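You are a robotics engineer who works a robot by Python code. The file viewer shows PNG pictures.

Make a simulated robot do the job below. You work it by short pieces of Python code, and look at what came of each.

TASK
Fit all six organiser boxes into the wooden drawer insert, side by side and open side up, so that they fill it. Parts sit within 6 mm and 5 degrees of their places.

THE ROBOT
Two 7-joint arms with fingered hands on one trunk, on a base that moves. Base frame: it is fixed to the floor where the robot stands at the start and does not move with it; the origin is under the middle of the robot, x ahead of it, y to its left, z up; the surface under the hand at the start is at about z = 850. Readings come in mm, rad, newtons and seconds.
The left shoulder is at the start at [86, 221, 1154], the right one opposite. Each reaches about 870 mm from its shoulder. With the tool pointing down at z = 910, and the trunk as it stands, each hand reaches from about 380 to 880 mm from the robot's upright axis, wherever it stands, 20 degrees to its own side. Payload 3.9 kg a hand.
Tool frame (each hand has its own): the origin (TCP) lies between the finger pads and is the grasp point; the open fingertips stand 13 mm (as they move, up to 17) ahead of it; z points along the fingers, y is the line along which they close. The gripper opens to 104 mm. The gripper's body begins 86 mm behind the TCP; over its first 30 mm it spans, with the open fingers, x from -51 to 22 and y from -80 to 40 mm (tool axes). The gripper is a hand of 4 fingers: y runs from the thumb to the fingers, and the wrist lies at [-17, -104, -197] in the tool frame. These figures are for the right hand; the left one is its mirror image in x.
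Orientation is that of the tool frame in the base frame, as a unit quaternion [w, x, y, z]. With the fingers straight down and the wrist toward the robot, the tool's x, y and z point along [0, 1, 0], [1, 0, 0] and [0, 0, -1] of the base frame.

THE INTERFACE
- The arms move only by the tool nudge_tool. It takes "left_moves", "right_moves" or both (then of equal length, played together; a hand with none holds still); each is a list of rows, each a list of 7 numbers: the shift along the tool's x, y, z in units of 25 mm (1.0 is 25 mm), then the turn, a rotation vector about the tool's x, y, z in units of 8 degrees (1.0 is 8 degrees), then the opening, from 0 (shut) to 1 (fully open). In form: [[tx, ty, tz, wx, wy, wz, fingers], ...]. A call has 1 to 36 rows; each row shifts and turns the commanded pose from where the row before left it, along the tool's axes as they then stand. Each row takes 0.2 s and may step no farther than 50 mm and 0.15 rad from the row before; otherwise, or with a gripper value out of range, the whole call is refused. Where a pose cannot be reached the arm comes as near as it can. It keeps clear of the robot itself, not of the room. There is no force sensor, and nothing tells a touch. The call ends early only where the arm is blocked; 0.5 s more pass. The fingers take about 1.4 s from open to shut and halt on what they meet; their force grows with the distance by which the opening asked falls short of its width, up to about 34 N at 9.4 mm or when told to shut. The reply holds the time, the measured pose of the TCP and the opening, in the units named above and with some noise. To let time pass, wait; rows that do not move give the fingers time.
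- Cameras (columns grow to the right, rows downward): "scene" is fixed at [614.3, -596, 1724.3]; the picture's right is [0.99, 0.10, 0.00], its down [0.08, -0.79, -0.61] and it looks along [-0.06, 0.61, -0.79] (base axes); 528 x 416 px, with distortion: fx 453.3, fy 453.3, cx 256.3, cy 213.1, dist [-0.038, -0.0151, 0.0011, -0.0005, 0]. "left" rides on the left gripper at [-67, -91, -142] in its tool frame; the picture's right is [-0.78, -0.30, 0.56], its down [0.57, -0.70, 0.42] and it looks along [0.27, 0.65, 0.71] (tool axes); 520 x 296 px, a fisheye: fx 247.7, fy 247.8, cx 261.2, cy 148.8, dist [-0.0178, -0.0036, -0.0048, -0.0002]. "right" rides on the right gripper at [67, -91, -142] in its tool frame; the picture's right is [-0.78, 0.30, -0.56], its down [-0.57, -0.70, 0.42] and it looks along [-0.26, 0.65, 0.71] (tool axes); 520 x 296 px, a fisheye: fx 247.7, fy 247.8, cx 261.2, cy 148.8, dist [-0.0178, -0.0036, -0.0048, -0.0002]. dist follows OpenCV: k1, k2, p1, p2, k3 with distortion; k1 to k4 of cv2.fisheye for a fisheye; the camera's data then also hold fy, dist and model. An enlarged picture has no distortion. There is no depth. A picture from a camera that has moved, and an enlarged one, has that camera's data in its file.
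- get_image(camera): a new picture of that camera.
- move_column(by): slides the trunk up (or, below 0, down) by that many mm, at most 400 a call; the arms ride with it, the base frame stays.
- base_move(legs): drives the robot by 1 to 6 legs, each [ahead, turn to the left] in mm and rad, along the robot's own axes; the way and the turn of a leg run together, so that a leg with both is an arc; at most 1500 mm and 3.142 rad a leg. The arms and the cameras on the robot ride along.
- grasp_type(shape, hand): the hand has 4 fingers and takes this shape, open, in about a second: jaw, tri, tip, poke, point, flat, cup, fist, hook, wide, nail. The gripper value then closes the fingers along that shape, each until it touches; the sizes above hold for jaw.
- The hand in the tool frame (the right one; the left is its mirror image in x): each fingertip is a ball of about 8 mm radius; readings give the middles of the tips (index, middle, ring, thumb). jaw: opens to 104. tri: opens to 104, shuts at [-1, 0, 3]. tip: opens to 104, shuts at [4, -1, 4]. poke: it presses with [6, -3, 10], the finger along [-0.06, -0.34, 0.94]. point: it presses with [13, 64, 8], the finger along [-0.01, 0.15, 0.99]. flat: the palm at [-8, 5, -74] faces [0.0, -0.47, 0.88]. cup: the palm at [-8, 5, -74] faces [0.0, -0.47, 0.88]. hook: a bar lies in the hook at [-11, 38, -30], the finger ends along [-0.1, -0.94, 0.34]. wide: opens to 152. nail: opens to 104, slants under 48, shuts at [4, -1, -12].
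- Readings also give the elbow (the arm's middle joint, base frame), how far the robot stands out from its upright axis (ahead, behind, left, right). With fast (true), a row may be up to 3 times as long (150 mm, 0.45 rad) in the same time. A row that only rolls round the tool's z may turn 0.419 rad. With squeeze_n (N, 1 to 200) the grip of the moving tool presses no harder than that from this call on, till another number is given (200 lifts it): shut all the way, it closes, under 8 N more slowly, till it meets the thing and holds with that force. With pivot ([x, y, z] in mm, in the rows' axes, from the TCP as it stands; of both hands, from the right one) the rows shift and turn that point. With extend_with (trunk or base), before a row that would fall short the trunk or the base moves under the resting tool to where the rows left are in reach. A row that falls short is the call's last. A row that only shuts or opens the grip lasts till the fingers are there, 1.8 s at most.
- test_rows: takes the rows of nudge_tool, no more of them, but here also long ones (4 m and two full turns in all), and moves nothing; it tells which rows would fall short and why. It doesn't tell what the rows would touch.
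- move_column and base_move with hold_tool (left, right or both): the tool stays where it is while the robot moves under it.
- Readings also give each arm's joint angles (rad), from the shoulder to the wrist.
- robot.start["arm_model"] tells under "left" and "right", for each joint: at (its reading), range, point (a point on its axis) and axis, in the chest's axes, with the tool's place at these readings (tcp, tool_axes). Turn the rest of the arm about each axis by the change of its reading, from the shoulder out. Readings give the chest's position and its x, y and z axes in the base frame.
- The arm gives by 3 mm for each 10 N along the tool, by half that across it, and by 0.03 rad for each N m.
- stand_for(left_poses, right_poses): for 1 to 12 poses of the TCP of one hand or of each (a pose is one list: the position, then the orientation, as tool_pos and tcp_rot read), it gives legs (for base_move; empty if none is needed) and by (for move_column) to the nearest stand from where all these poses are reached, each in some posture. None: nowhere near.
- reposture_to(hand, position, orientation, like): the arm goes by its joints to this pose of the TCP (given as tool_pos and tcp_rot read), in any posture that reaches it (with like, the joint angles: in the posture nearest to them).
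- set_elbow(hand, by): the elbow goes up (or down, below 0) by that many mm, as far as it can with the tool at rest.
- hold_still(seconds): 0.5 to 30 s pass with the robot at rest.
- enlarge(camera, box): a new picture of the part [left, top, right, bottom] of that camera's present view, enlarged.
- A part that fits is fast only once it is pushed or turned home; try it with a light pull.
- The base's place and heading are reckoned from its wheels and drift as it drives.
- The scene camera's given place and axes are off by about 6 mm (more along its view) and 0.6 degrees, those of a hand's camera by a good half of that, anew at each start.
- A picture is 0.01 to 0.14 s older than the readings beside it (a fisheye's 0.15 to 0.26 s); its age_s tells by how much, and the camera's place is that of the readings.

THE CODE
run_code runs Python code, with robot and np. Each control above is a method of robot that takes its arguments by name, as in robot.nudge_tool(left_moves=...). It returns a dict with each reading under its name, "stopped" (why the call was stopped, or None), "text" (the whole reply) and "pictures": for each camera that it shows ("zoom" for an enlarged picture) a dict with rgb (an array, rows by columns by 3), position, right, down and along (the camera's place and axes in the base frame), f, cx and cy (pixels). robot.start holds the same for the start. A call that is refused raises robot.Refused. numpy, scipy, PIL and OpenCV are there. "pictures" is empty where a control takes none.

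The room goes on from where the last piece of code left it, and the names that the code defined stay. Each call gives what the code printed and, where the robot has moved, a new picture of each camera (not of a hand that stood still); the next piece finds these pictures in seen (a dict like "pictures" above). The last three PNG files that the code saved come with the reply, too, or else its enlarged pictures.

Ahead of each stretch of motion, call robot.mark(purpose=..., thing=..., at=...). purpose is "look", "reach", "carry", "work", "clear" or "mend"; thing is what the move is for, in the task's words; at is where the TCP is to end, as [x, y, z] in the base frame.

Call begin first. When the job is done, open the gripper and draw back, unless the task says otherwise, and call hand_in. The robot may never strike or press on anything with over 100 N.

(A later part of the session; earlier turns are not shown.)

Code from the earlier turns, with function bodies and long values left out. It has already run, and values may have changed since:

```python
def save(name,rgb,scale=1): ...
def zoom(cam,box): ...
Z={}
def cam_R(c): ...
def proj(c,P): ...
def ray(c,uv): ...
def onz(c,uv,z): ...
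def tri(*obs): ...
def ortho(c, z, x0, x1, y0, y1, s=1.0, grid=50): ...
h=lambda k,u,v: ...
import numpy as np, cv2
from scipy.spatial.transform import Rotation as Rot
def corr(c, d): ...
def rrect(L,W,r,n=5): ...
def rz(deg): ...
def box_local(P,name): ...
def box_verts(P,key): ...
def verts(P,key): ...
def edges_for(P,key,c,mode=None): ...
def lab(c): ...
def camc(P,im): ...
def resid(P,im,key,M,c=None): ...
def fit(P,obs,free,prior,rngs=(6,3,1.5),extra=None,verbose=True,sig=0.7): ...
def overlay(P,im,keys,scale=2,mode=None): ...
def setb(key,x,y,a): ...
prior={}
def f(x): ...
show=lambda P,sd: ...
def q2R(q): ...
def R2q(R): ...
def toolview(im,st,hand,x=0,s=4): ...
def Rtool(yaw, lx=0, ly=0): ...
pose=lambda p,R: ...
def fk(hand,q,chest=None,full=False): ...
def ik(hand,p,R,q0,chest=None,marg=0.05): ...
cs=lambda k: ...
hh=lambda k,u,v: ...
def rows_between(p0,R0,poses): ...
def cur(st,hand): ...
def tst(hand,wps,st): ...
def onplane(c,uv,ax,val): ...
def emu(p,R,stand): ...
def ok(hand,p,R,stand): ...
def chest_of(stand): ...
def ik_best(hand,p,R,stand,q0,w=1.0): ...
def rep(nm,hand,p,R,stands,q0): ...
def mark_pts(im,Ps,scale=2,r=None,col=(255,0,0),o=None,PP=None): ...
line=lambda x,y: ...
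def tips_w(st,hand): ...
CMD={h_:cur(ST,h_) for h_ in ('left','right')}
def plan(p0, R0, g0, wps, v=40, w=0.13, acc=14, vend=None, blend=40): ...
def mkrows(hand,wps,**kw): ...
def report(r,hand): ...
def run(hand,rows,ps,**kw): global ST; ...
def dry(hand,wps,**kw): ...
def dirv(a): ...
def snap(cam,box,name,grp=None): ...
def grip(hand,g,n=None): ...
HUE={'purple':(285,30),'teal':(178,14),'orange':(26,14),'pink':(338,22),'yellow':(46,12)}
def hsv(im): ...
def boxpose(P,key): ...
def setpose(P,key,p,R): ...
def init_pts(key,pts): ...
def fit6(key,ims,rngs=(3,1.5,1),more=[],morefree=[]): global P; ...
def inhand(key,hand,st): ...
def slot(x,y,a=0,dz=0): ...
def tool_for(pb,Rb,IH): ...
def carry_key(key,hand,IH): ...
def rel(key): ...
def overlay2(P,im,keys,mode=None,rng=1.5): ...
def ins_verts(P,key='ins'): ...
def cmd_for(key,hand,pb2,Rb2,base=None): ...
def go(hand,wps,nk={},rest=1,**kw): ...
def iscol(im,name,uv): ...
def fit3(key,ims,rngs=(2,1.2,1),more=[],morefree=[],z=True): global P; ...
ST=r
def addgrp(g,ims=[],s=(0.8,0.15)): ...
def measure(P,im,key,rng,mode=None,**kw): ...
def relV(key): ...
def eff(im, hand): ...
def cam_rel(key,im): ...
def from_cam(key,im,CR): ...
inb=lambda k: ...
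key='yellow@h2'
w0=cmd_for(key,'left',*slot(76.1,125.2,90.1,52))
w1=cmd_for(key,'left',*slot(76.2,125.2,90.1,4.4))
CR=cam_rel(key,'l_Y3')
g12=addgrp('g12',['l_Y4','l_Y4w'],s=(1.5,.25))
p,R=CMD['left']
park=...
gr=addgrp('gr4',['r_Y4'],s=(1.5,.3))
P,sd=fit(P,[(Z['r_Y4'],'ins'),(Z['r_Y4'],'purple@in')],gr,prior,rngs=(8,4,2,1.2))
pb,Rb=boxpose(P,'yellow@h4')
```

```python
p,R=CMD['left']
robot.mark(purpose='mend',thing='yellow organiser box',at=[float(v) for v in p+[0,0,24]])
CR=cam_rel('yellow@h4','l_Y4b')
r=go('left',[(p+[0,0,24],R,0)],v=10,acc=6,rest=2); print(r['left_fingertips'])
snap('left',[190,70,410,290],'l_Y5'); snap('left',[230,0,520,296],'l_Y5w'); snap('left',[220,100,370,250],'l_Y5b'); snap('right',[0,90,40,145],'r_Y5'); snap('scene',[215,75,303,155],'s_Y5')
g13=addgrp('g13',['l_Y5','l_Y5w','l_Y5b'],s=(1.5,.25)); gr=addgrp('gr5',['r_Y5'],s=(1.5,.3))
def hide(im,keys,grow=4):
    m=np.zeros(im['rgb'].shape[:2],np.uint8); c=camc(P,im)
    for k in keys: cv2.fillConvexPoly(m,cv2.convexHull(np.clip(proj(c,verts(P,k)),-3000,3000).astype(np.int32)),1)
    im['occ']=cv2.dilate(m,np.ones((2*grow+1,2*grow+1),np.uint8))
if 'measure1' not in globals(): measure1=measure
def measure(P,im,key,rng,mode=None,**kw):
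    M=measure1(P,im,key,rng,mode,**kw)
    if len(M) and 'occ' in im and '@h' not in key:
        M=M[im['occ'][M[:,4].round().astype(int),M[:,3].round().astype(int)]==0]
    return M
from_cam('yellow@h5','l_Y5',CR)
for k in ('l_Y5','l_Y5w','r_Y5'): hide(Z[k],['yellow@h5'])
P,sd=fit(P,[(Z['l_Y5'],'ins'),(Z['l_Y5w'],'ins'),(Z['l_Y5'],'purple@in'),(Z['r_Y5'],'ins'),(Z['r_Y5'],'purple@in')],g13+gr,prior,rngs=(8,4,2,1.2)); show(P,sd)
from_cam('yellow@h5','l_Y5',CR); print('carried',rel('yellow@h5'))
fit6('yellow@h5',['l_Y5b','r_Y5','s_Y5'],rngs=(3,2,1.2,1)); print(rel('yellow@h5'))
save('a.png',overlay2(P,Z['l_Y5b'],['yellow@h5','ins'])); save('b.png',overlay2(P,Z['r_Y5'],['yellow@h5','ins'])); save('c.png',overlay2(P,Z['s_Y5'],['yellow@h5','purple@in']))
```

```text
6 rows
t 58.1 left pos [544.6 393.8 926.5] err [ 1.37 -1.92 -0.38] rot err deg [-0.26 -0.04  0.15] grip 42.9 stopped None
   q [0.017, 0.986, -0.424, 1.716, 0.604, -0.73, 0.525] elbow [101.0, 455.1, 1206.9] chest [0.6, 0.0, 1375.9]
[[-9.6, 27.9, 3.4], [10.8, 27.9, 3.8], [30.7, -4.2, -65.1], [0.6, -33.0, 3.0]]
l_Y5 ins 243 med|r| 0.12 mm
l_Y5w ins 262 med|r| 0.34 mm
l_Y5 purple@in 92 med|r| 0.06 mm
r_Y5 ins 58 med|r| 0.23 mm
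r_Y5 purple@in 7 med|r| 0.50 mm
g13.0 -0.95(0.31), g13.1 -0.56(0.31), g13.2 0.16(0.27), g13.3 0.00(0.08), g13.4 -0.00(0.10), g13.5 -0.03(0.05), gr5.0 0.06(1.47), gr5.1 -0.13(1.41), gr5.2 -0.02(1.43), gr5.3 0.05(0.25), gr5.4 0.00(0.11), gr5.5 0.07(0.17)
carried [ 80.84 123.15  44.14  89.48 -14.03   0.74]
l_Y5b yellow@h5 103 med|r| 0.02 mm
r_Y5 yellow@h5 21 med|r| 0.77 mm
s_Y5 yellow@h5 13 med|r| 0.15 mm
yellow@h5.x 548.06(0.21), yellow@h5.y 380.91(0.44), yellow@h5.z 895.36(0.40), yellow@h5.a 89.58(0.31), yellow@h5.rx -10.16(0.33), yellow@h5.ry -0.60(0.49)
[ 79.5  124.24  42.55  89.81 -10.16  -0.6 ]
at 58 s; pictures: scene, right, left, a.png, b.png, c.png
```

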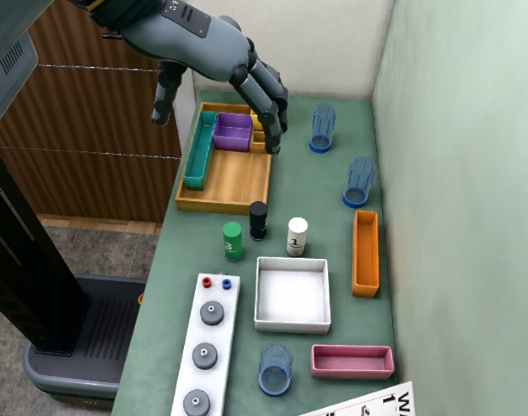

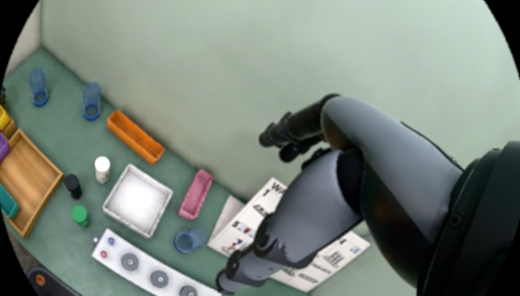

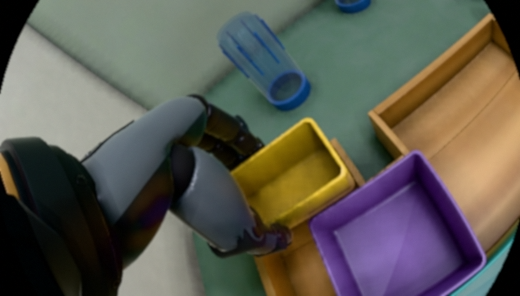

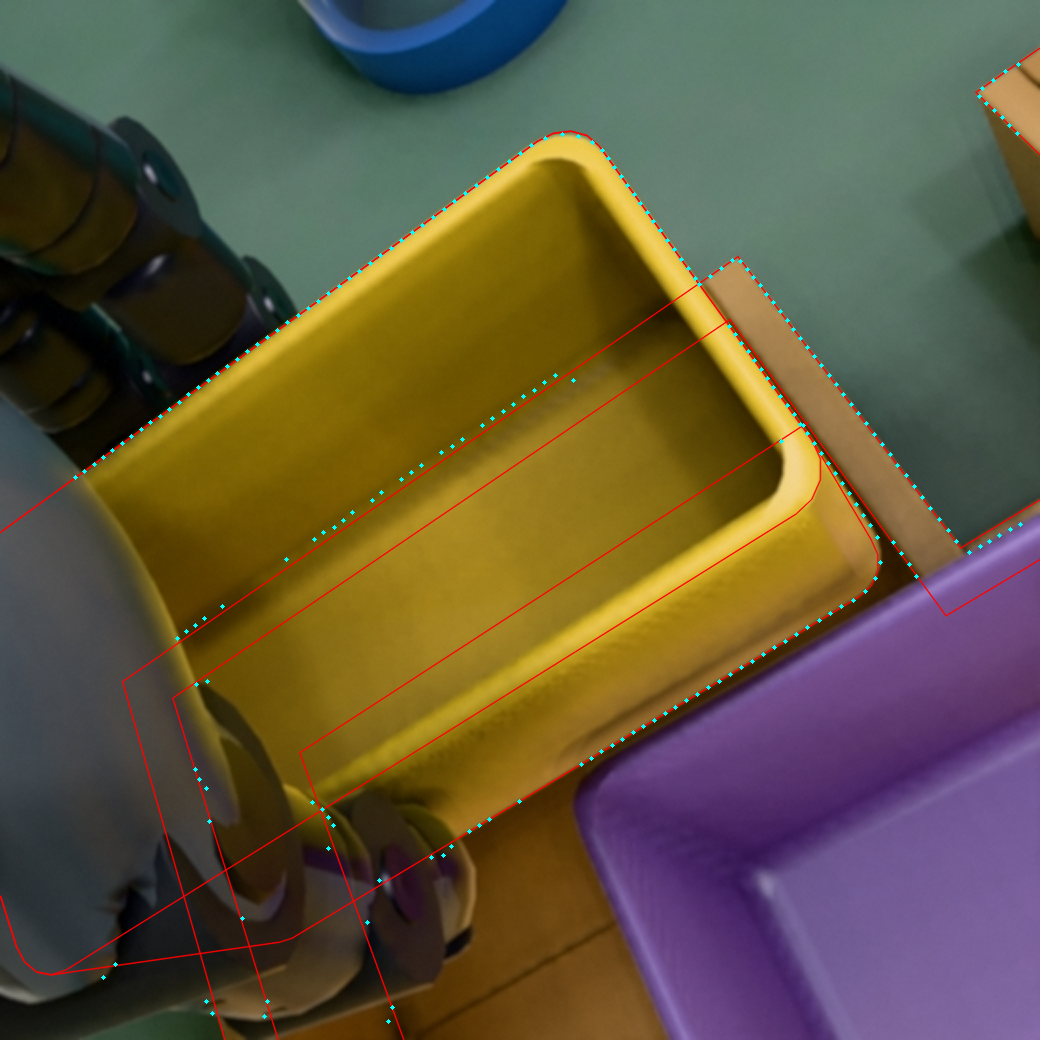

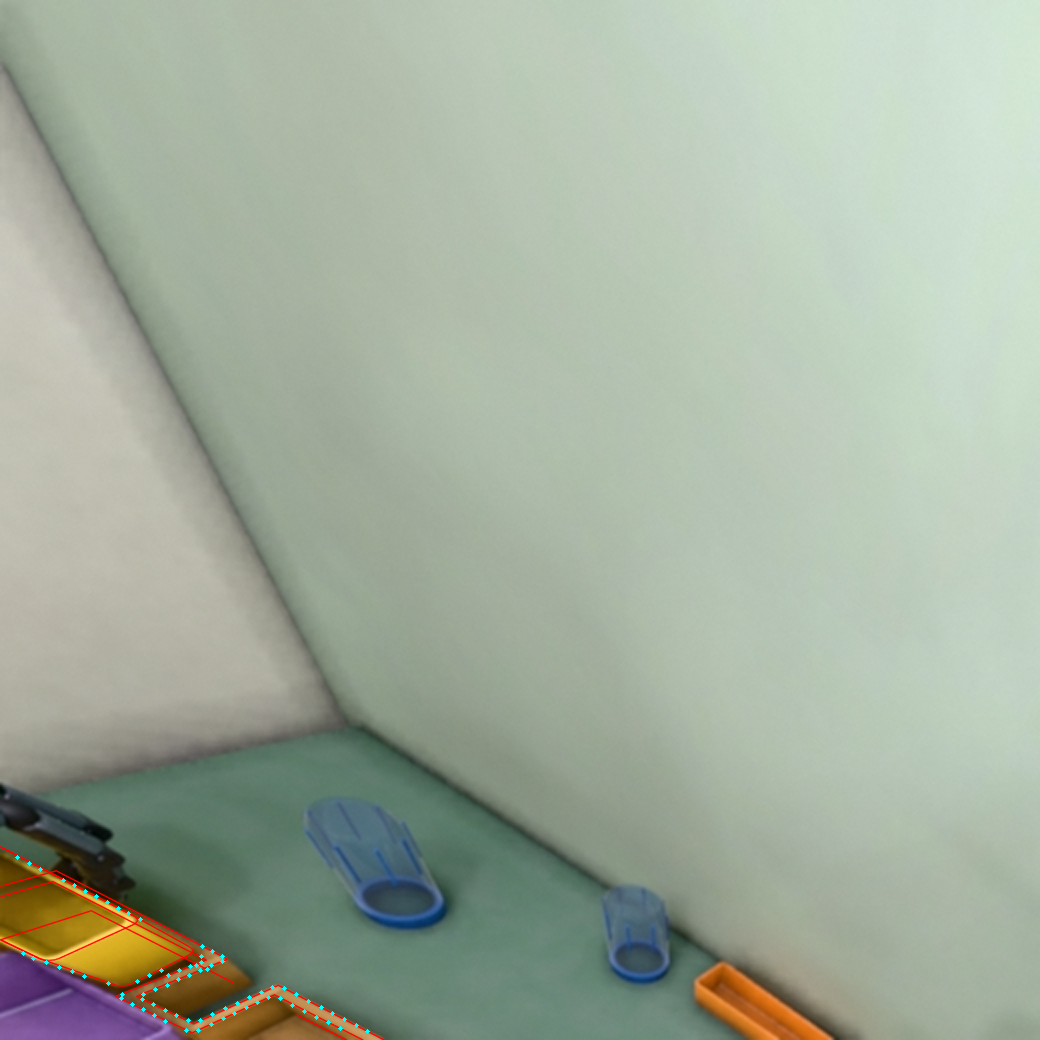

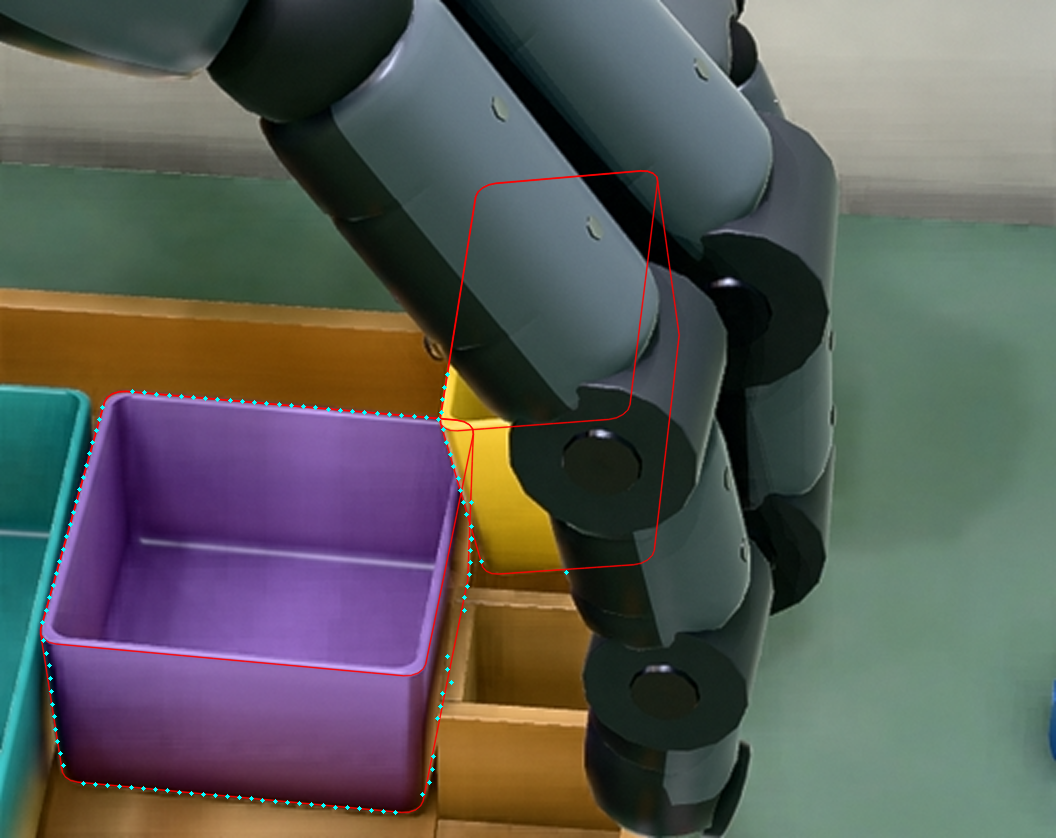

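```python
snap('right',[0,95,40,150],'r_Y5','gr5'); hide(Z['r_Y5'],['yellow@h5'],2); snap('scene',[240,100,290,150],'s_Y5b')
P,sd=fit(P,[(Z['r_Y5'],'ins'),(Z['r_Y5'],'purple@in')],gr,prior,rngs=(5,2,1.2)); show(P,sd)
HUE['yellow']=(49,9)
fit6('yellow@h5',['l_Y5b','r_Y5','s_Y5b'],rngs=(2.5,1.5,1.2,1)); print(rel('yellow@h5'))
pb,Rb=boxpose(P,'yellow@h5'); print('tips in box',(tips_w(ST,'left')-pb)@Rb)
print(relV('purple@in')[[0,2,19,17]])
save('a.png',overlay2(P,Z['l_Y5b'],['yellow@h5'])); save('b.png',overlay2(P,Z['r_Y5'],['yellow@h5'])); save('c.png',overlay2(P,Z['s_Y5b'],['yellow@h5']))
```

```text
r_Y5 ins 259 med|r| 0.13 mm
r_Y5 purple@in 69 med|r| 0.09 mm
gr5.0 0.06(1.30), gr5.1 -0.11(1.32), gr5.2 0.13(1.31), gr5.3 0.05(0.10), gr5.4 -0.02(0.10), gr5.5 0.12(0.08)
l_Y5b yellow@h5 103 med|r| 0.03 mm
r_Y5 yellow@h5 57 med|r| 0.45 mm
s_Y5b yellow@h5 33 med|r| 0.18 mm
yellow@h5.x 548.15(0.17), yellow@h5.y 380.68(0.34), yellow@h5.z 895.25(0.21), yellow@h5.a 89.56(0.22), yellow@h5.rx -10.26(0.29), yellow@h5.ry -0.38(0.37)
[ 79.59 124.01  42.45  89.79 -10.26  -0.38]
tips in box [[  3.44 -28.77  23.15]
 [ 23.83 -28.77  22.34]
 [ 45.28  -9.63  95.47]
 [ 14.07  31.03  34.27]]
[[ 50.98 116.56  52.13]
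 [ 49.64 120.14  52.13]
 [ 47.8   27.79  52.13]
 [ 46.21  24.31  52.13]]
at 58 s; pictures: a.png, b.png, c.png
```

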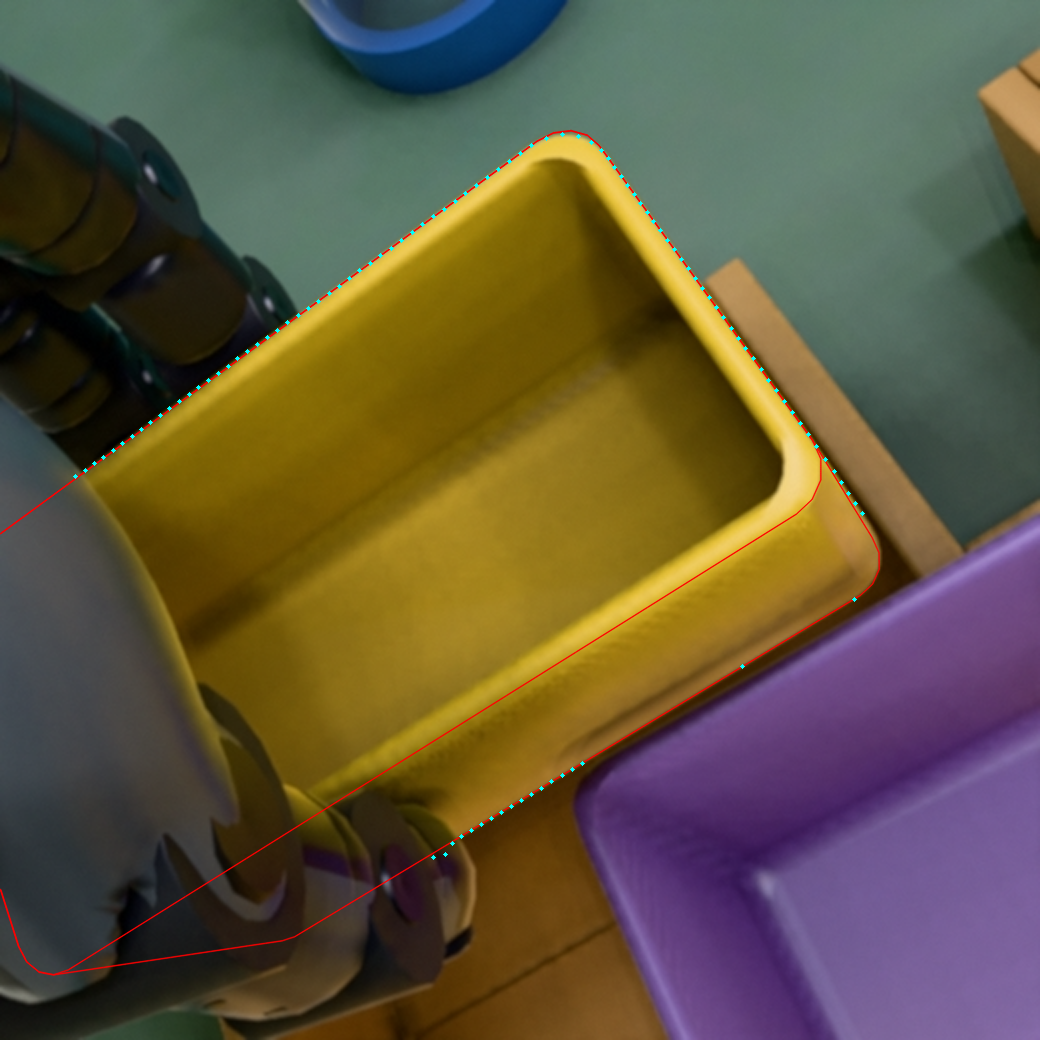

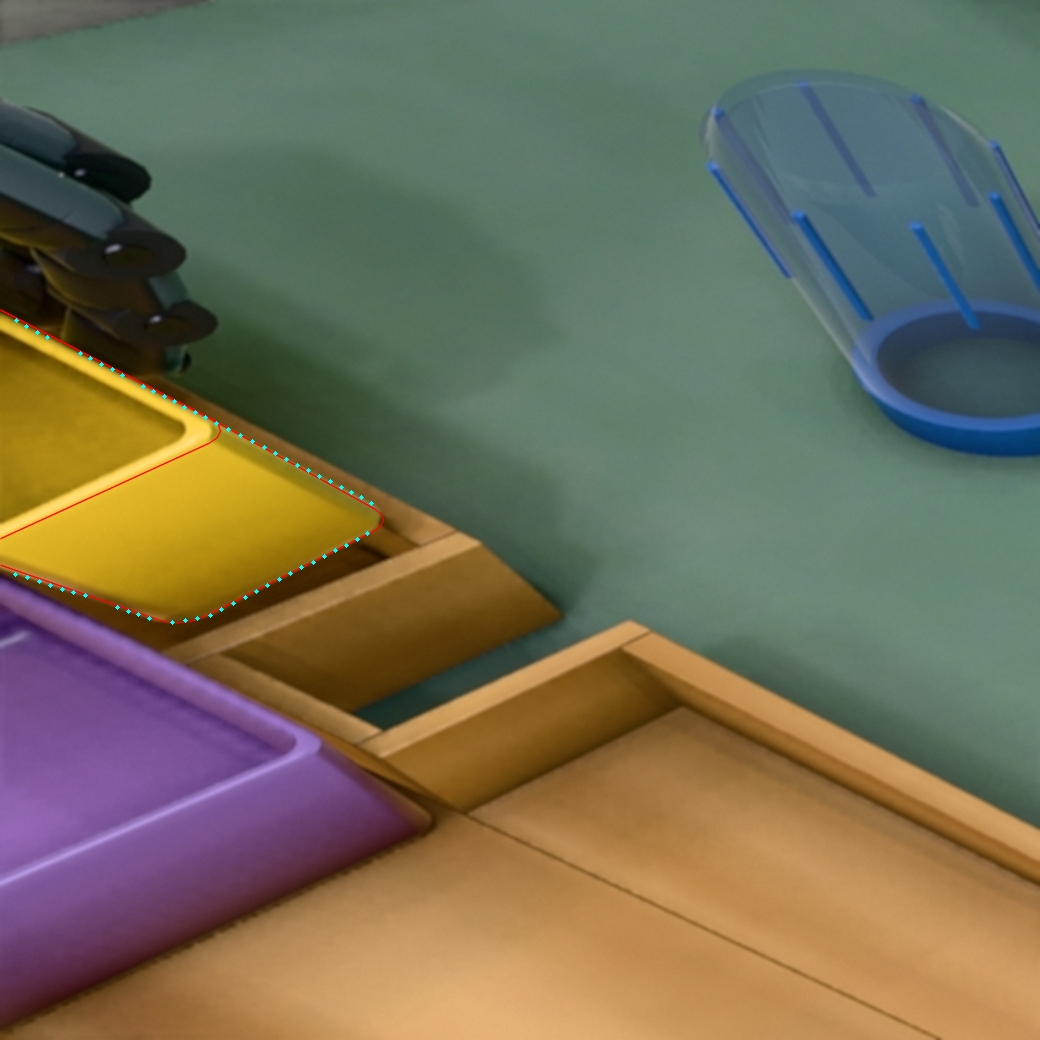

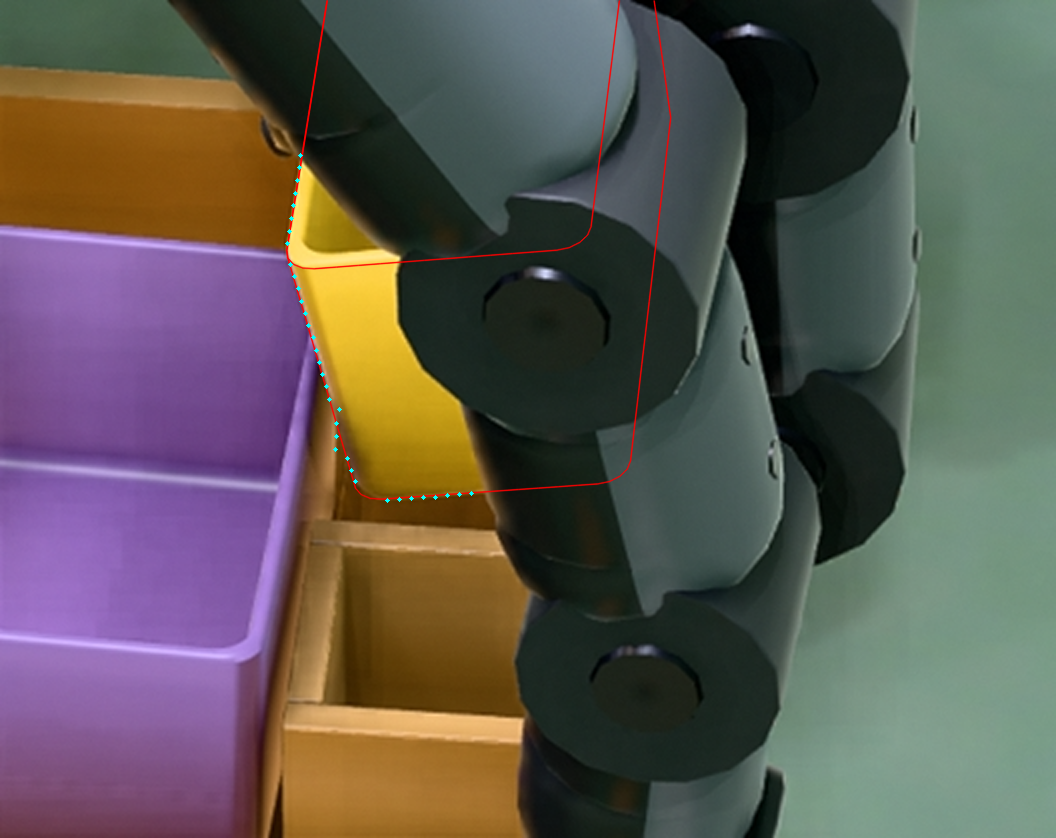

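```python
key='yellow@h5'
w0=cmd_for(key,'left',*slot(74.7,125.2,90,41.5)); w1=cmd_for(key,'left',*slot(74.8,125.2,90,30))
robot.mark(purpose='mend',thing='yellow organiser box',at=[float(v) for v in w1[0]])
CR=cam_rel(key,'l_Y5'); BASE=CMD['left']
r=go('left',[(*w0,0,1),(*w1,0)],v=7,w=0.05,acc=4,vend=3,rest=2); print(r['left_fingertips'])
snap('left',[190,70,410,290],'l_Y6'); snap('left',[230,0,520,296],'l_Y6w'); snap('left',[220,100,370,250],'l_Y6b'); snap('right',[0,95,40,150],'r_Y6'); snap('scene',[240,100,290,150],'s_Y6')
g14=addgrp('g14',['l_Y6','l_Y6w','l_Y6b'],s=(1.5,.25)); gr=addgrp('gr6',['r_Y6'],s=(1.5,.3))
from_cam('yellow@h6','l_Y6',CR)
for k in ('l_Y6','l_Y6w','r_Y6'): hide(Z[k],['yellow@h6'])
P,sd=fit(P,[(Z['l_Y6'],'ins'),(Z['l_Y6w'],'ins'),(Z['l_Y6'],'purple@in'),(Z['r_Y6'],'ins'),(Z['r_Y6'],'purple@in')],g14+gr,prior,rngs=(5,2,1.2)); show(P,sd)
from_cam('yellow@h6','l_Y6',CR); print('carried',rel('yellow@h6'))
save('a.png',overlay2(P,Z['l_Y6b'],['yellow@h6','ins'])); save('b.png',overlay(P,Z['r_Y6'],['yellow@h6','ins'])); save('c.png',overlay2(P,Z['s_Y6'],['yellow@h6','purple@in']))
```

```text
9 rows
t 60.0 left pos [544.8 396.3 915.1] err [ 0.7  -0.79  0.38] rot err deg [ 0.15 -0.25 -0.03] grip 43.1 stopped None
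   q [0.176, 1.0, -0.524, 1.609, 0.791, -0.88, 0.449] elbow [140.2, 455.6, 1219.3] chest [0.7, -0.2, 1377.8]
[[-9.6, 27.9, 3.4], [11.2, 27.8, 3.9], [30.7, -4.2, -65.1], [0.6, -33.0, 3.0]]
l_Y6 ins 264 med|r| 0.11 mm
l_Y6w ins 260 med|r| 0.33 mm
l_Y6 purple@in 73 med|r| 0.03 mm
r_Y6 ins 222 med|r| 0.15 mm
r_Y6 purple@in 59 med|r| 0.07 mm
g14.0 -1.17(0.30), g14.1 -0.66(0.30), g14.2 0.16(0.27), g14.3 0.03(0.08), g14.4 -0.05(0.10), g14.5 0.00(0.06), gr6.0 0.05(1.34), gr6.1 -0.16(1.35), gr6.2 0.13(1.35), gr6.3 0.05(0.11), gr6.4 -0.01(0.10), gr6.5 0.13(0.08)
carried [ 75.59 126.93  30.5   89.89  -0.21  -0.18]
at 60 s; pictures: scene, left, a.png, b.png, c.png
```

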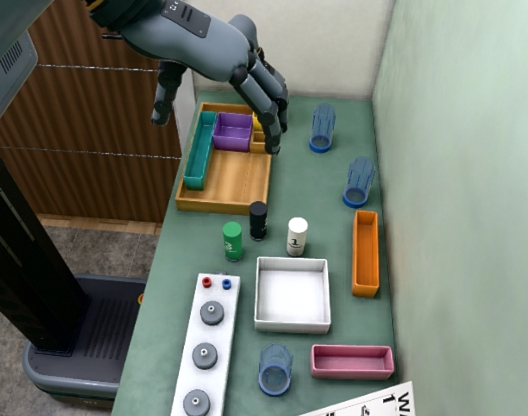

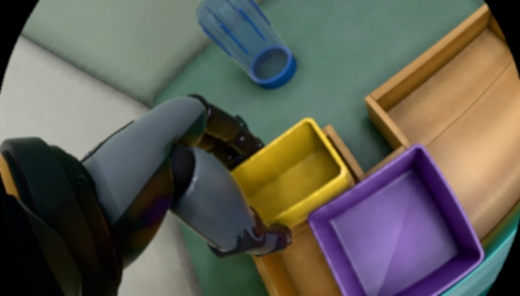

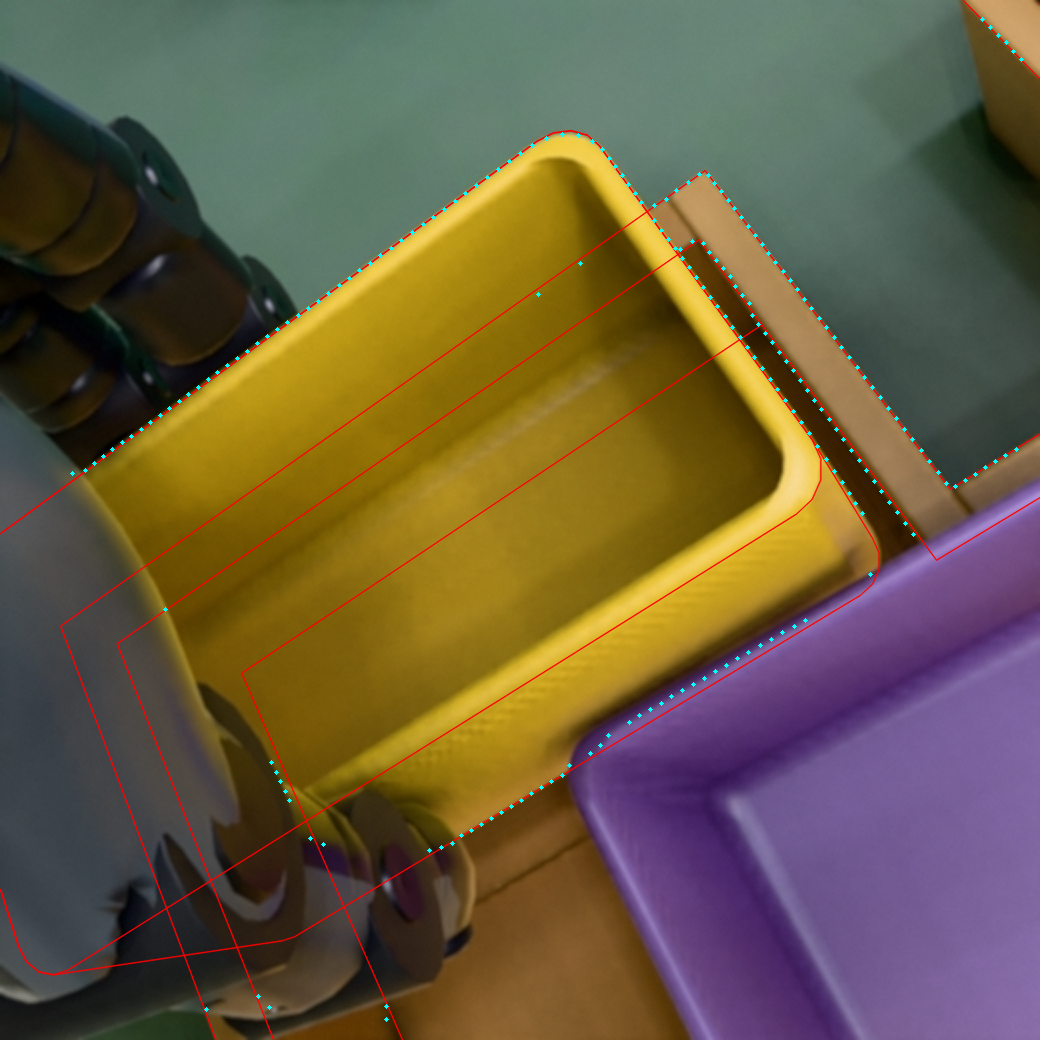

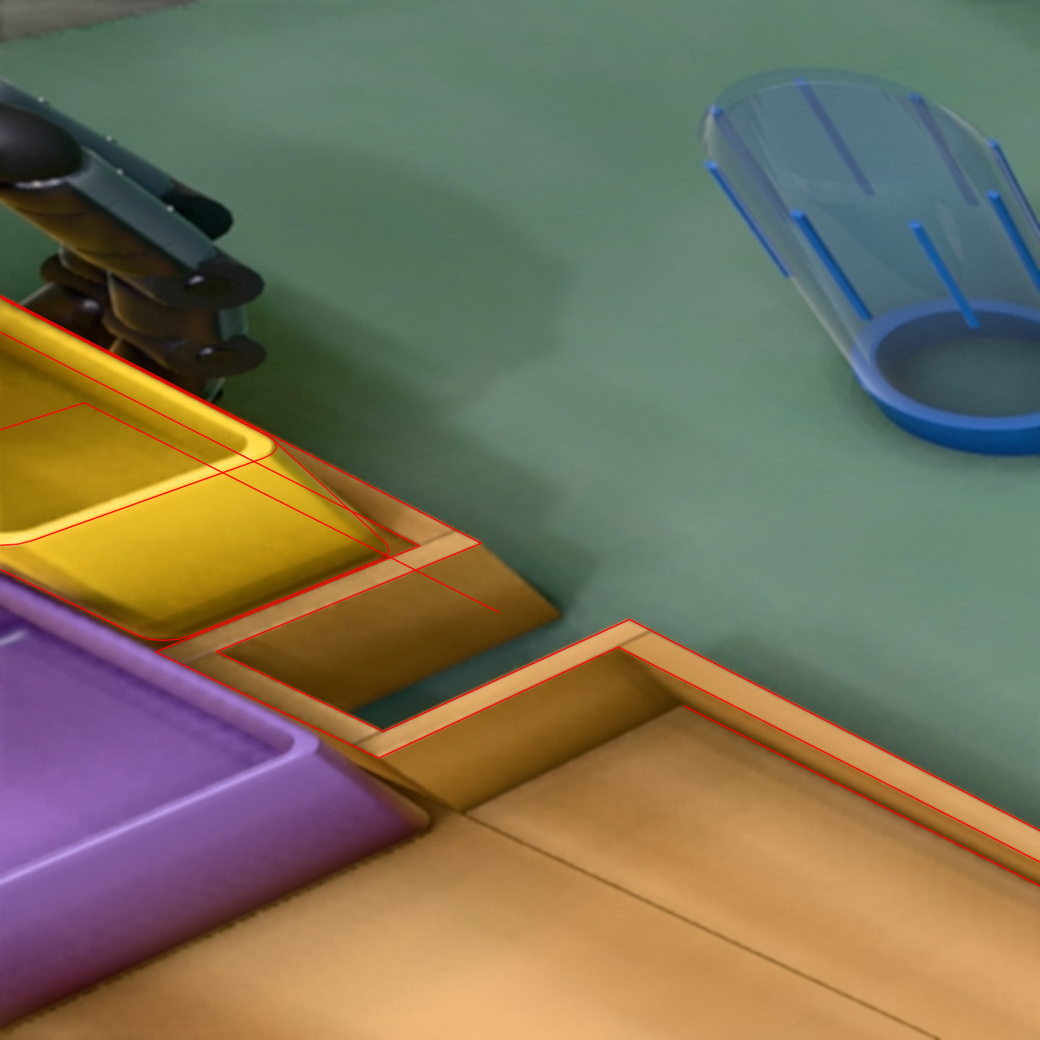

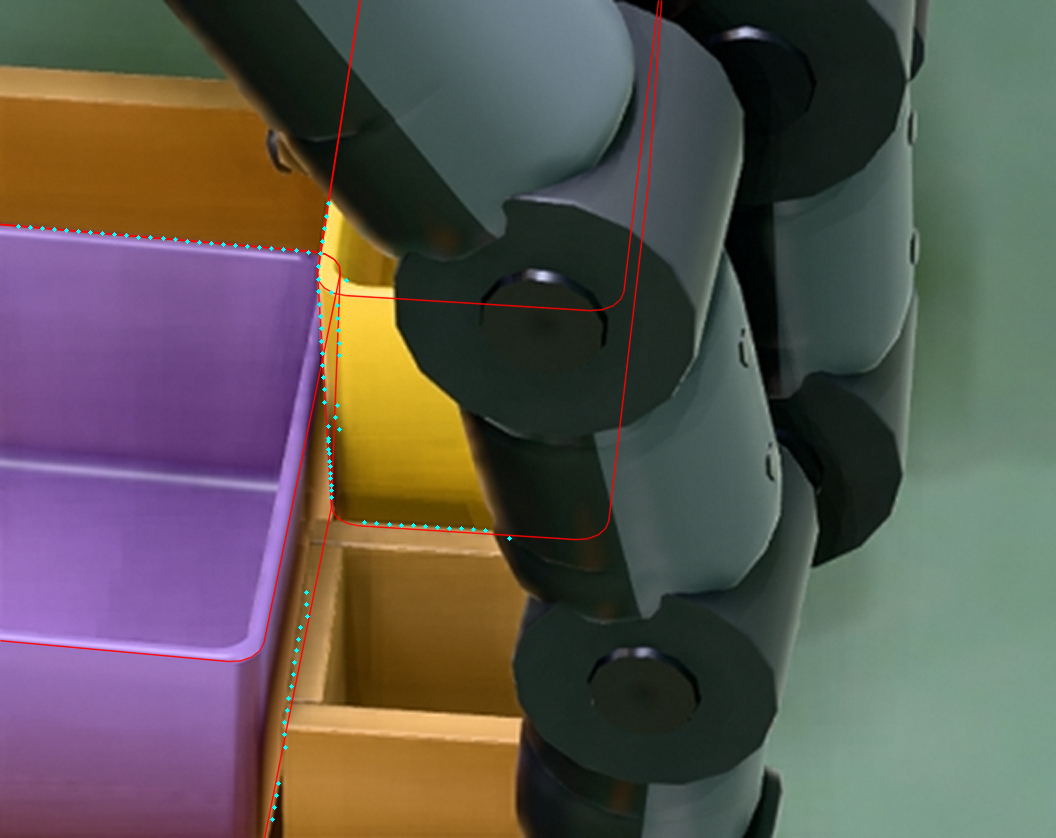

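```python
key='yellow@h6'
w1=cmd_for(key,'left',*slot(75.6,125.6,89.9,23.3))
robot.mark(purpose='carry',thing='yellow organiser box',at=[float(v) for v in w1[0]])
r=go('left',[(*w1,0)],v=4,acc=3,rest=0)
robot.mark(purpose='clear',thing='yellow organiser box',at=[265,270,890])
r=grip('left',0.6)
snap('left',[190,70,410,290],'l_Y7'); snap('right',[0,95,40,150],'r_Y7'); snap('scene',[220,95,290,155],'s_Y7')
g15=addgrp('g15',['l_Y7'],s=(1.5,.25)); Z['r_Y7']['grp']='gr6'
setpose(P,'yellow@h7',*slot(75.8,125.2,90,1.3)); hide(Z['l_Y7'],['yellow@h7'])
P,sd=fit(P,[(Z['l_Y7'],'ins'),(Z['l_Y7'],'purple@in')],g15,prior,rngs=(5,2,1.2))
save('a.png',overlay(P,Z['l_Y7'],['yellow@h7','ins'])); save('b.png',overlay(P,Z['r_Y7'],['yellow@h7','ins'])); save('c.png',overlay(P,Z['s_Y7'],['yellow@h7','purple@in']))
```

```text
3 rows
t 61.0 left pos [545.6 394.8 909.2] err [ 1.38 -1.06  1.71] rot err deg [-0.17 -0.13 -0.07] grip 43.1 stopped None
   q [0.185, 0.986, -0.531, 1.585, 0.803, -0.873, 0.435] elbow [143.0, 455.1, 1212.1] chest [0.2, -0.8, 1377.8]
t 62.5 left pos [545.3 394.8 907.6] err [ 1.08 -1.06  0.11] rot err deg [-0.17  0.03 -0.08] grip 63.1 stopped None
   q [0.187, 0.984, -0.532, 1.581, 0.801, -0.873, 0.435] elbow [139.0, 453.0, 1212.9] chest [0.6, -0.6, 1377.8]
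[[-10.1, 39.4, 4.3], [10.9, 40.4, 3.0], [29.3, -7.5, -53.9], [-0.2, -39.5, 3.0]]
l_Y7 ins 244 med|r| 0.11 mm
l_Y7 purple@in 69 med|r| 0.27 mm
at 63 s; pictures: scene, left, a.png, b.png, c.png
```

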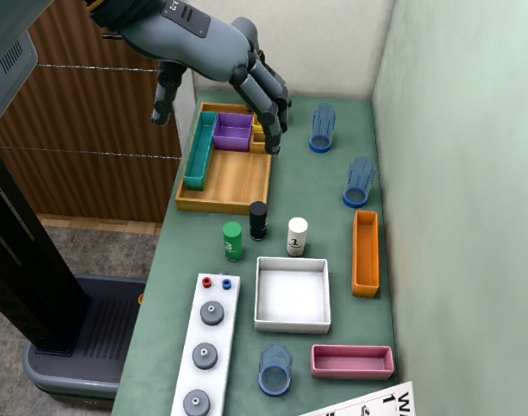

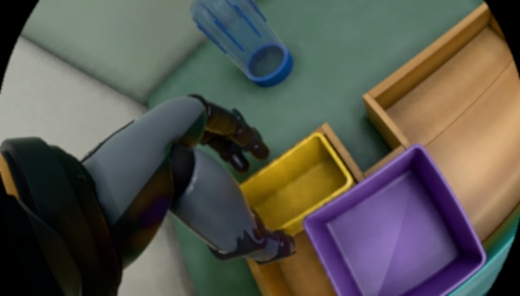

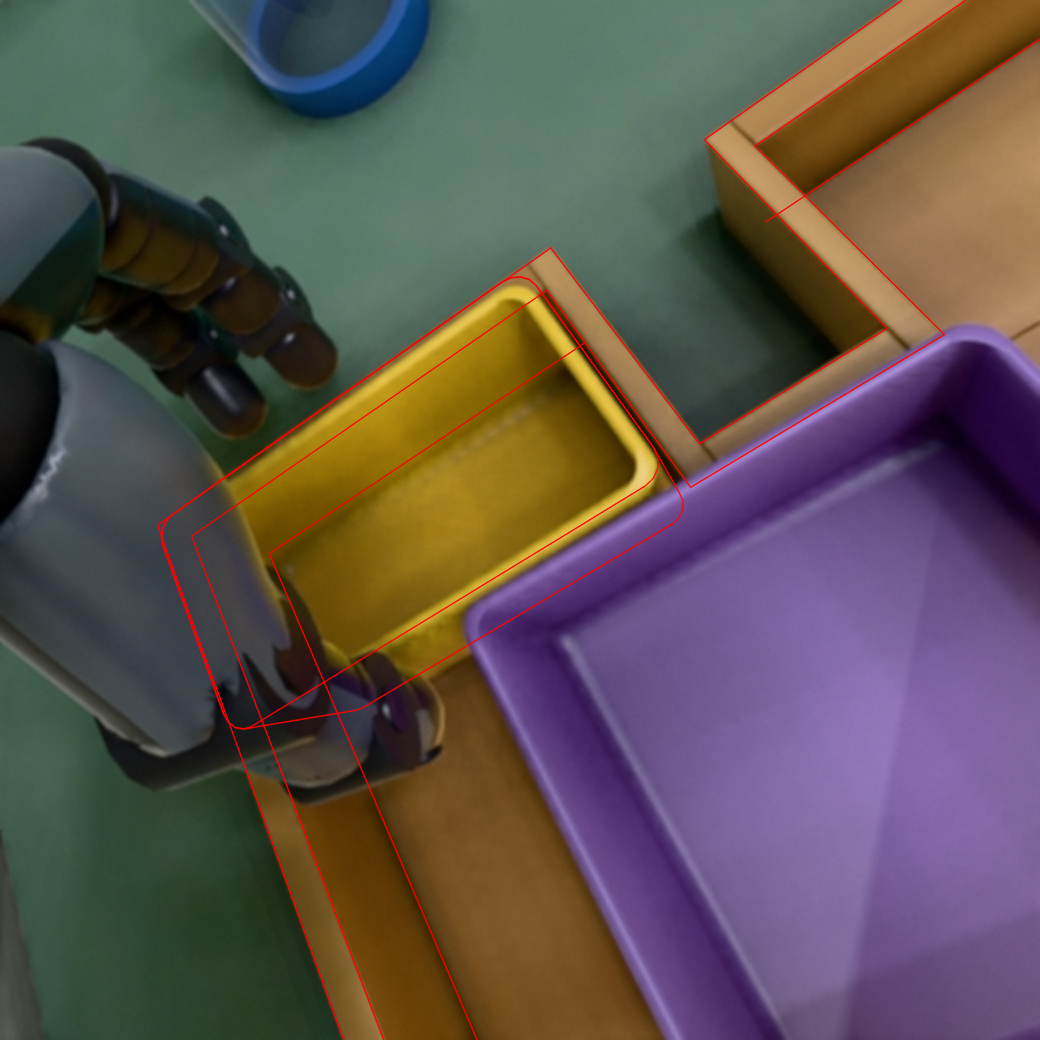

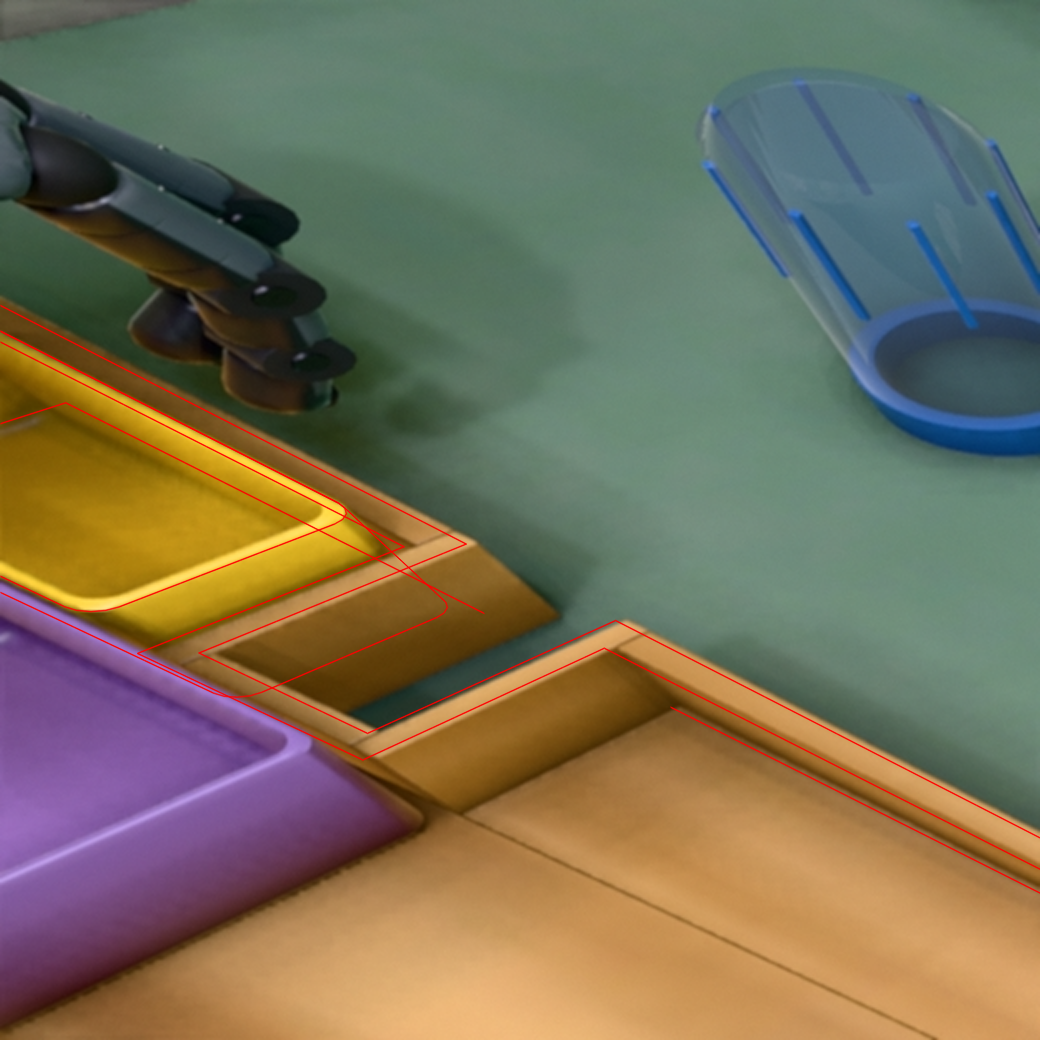

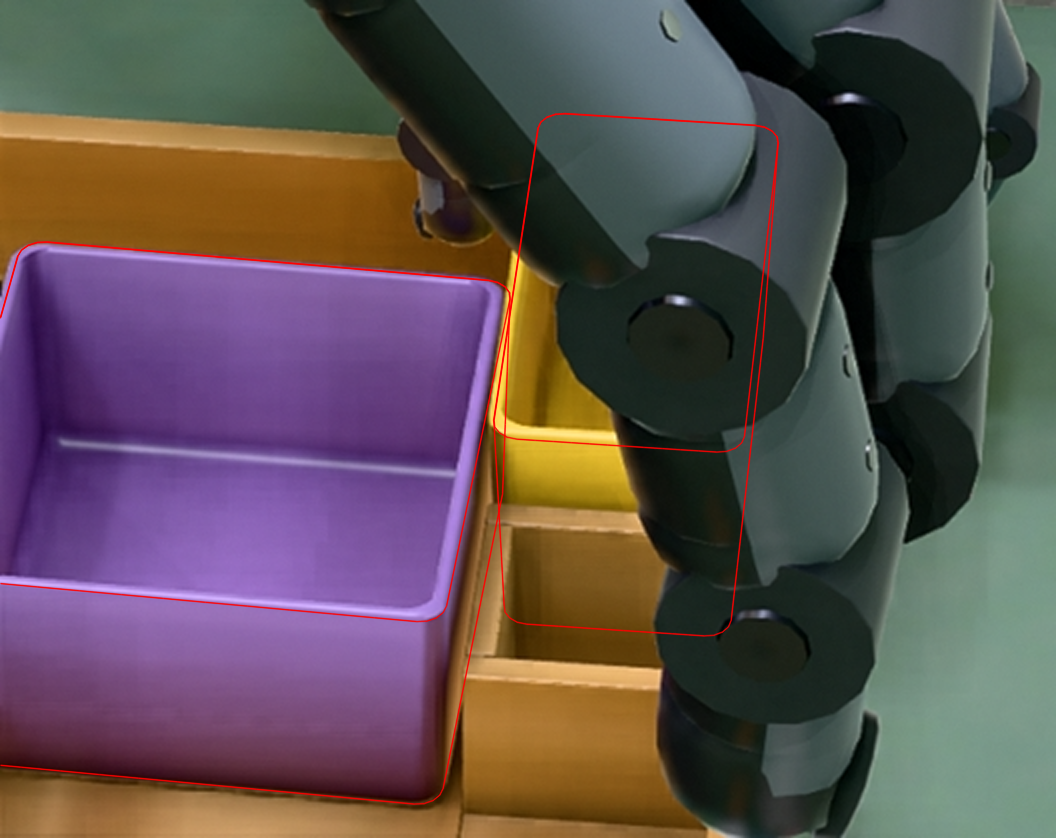

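```python
p,R=CMD['left']
park=[(p+[0,0,50],R,.6,30),(np.array([400,320,958.]),Rtool(0),.6,50),(np.array([295,278,937.]),Rtool(0),.6,30),(np.array([260,270,892.]),Rtool(0),.6)]
robot.mark(purpose='clear',thing='yellow organiser box',at=[260,270,892])
r=go('left',park,v=38,acc=12,rest=1)
snap('right',[190,150,400,296],'r_card'); snap('scene',[250,330,440,416],'s_card'); snap('left',[200,0,480,270],'l_P1')
save('a.png',Z['r_card']['rgb'],2); save('b.png',Z['s_card']['rgb'],2); save('c.png',overlay(P,Z['l_P1'],['ins','teal@in','purple@in','yellow@h7']))
```

```text
14 rows
t 65.6 left pos [261.5 268.9 890.9] err [ 1.5 -1.1 -1.1] rot err deg [-0.08 -0.08  0.  ] grip 62.7 stopped None
   q [-0.906, 0.735, -0.408, 2.234, -0.353, -0.585, 0.883] elbow [-138.9, 383.5, 1238.8] chest [0.1, -0.4, 1377.1]
at 66 s; pictures: scene, left, a.png, b.png, c.png
```

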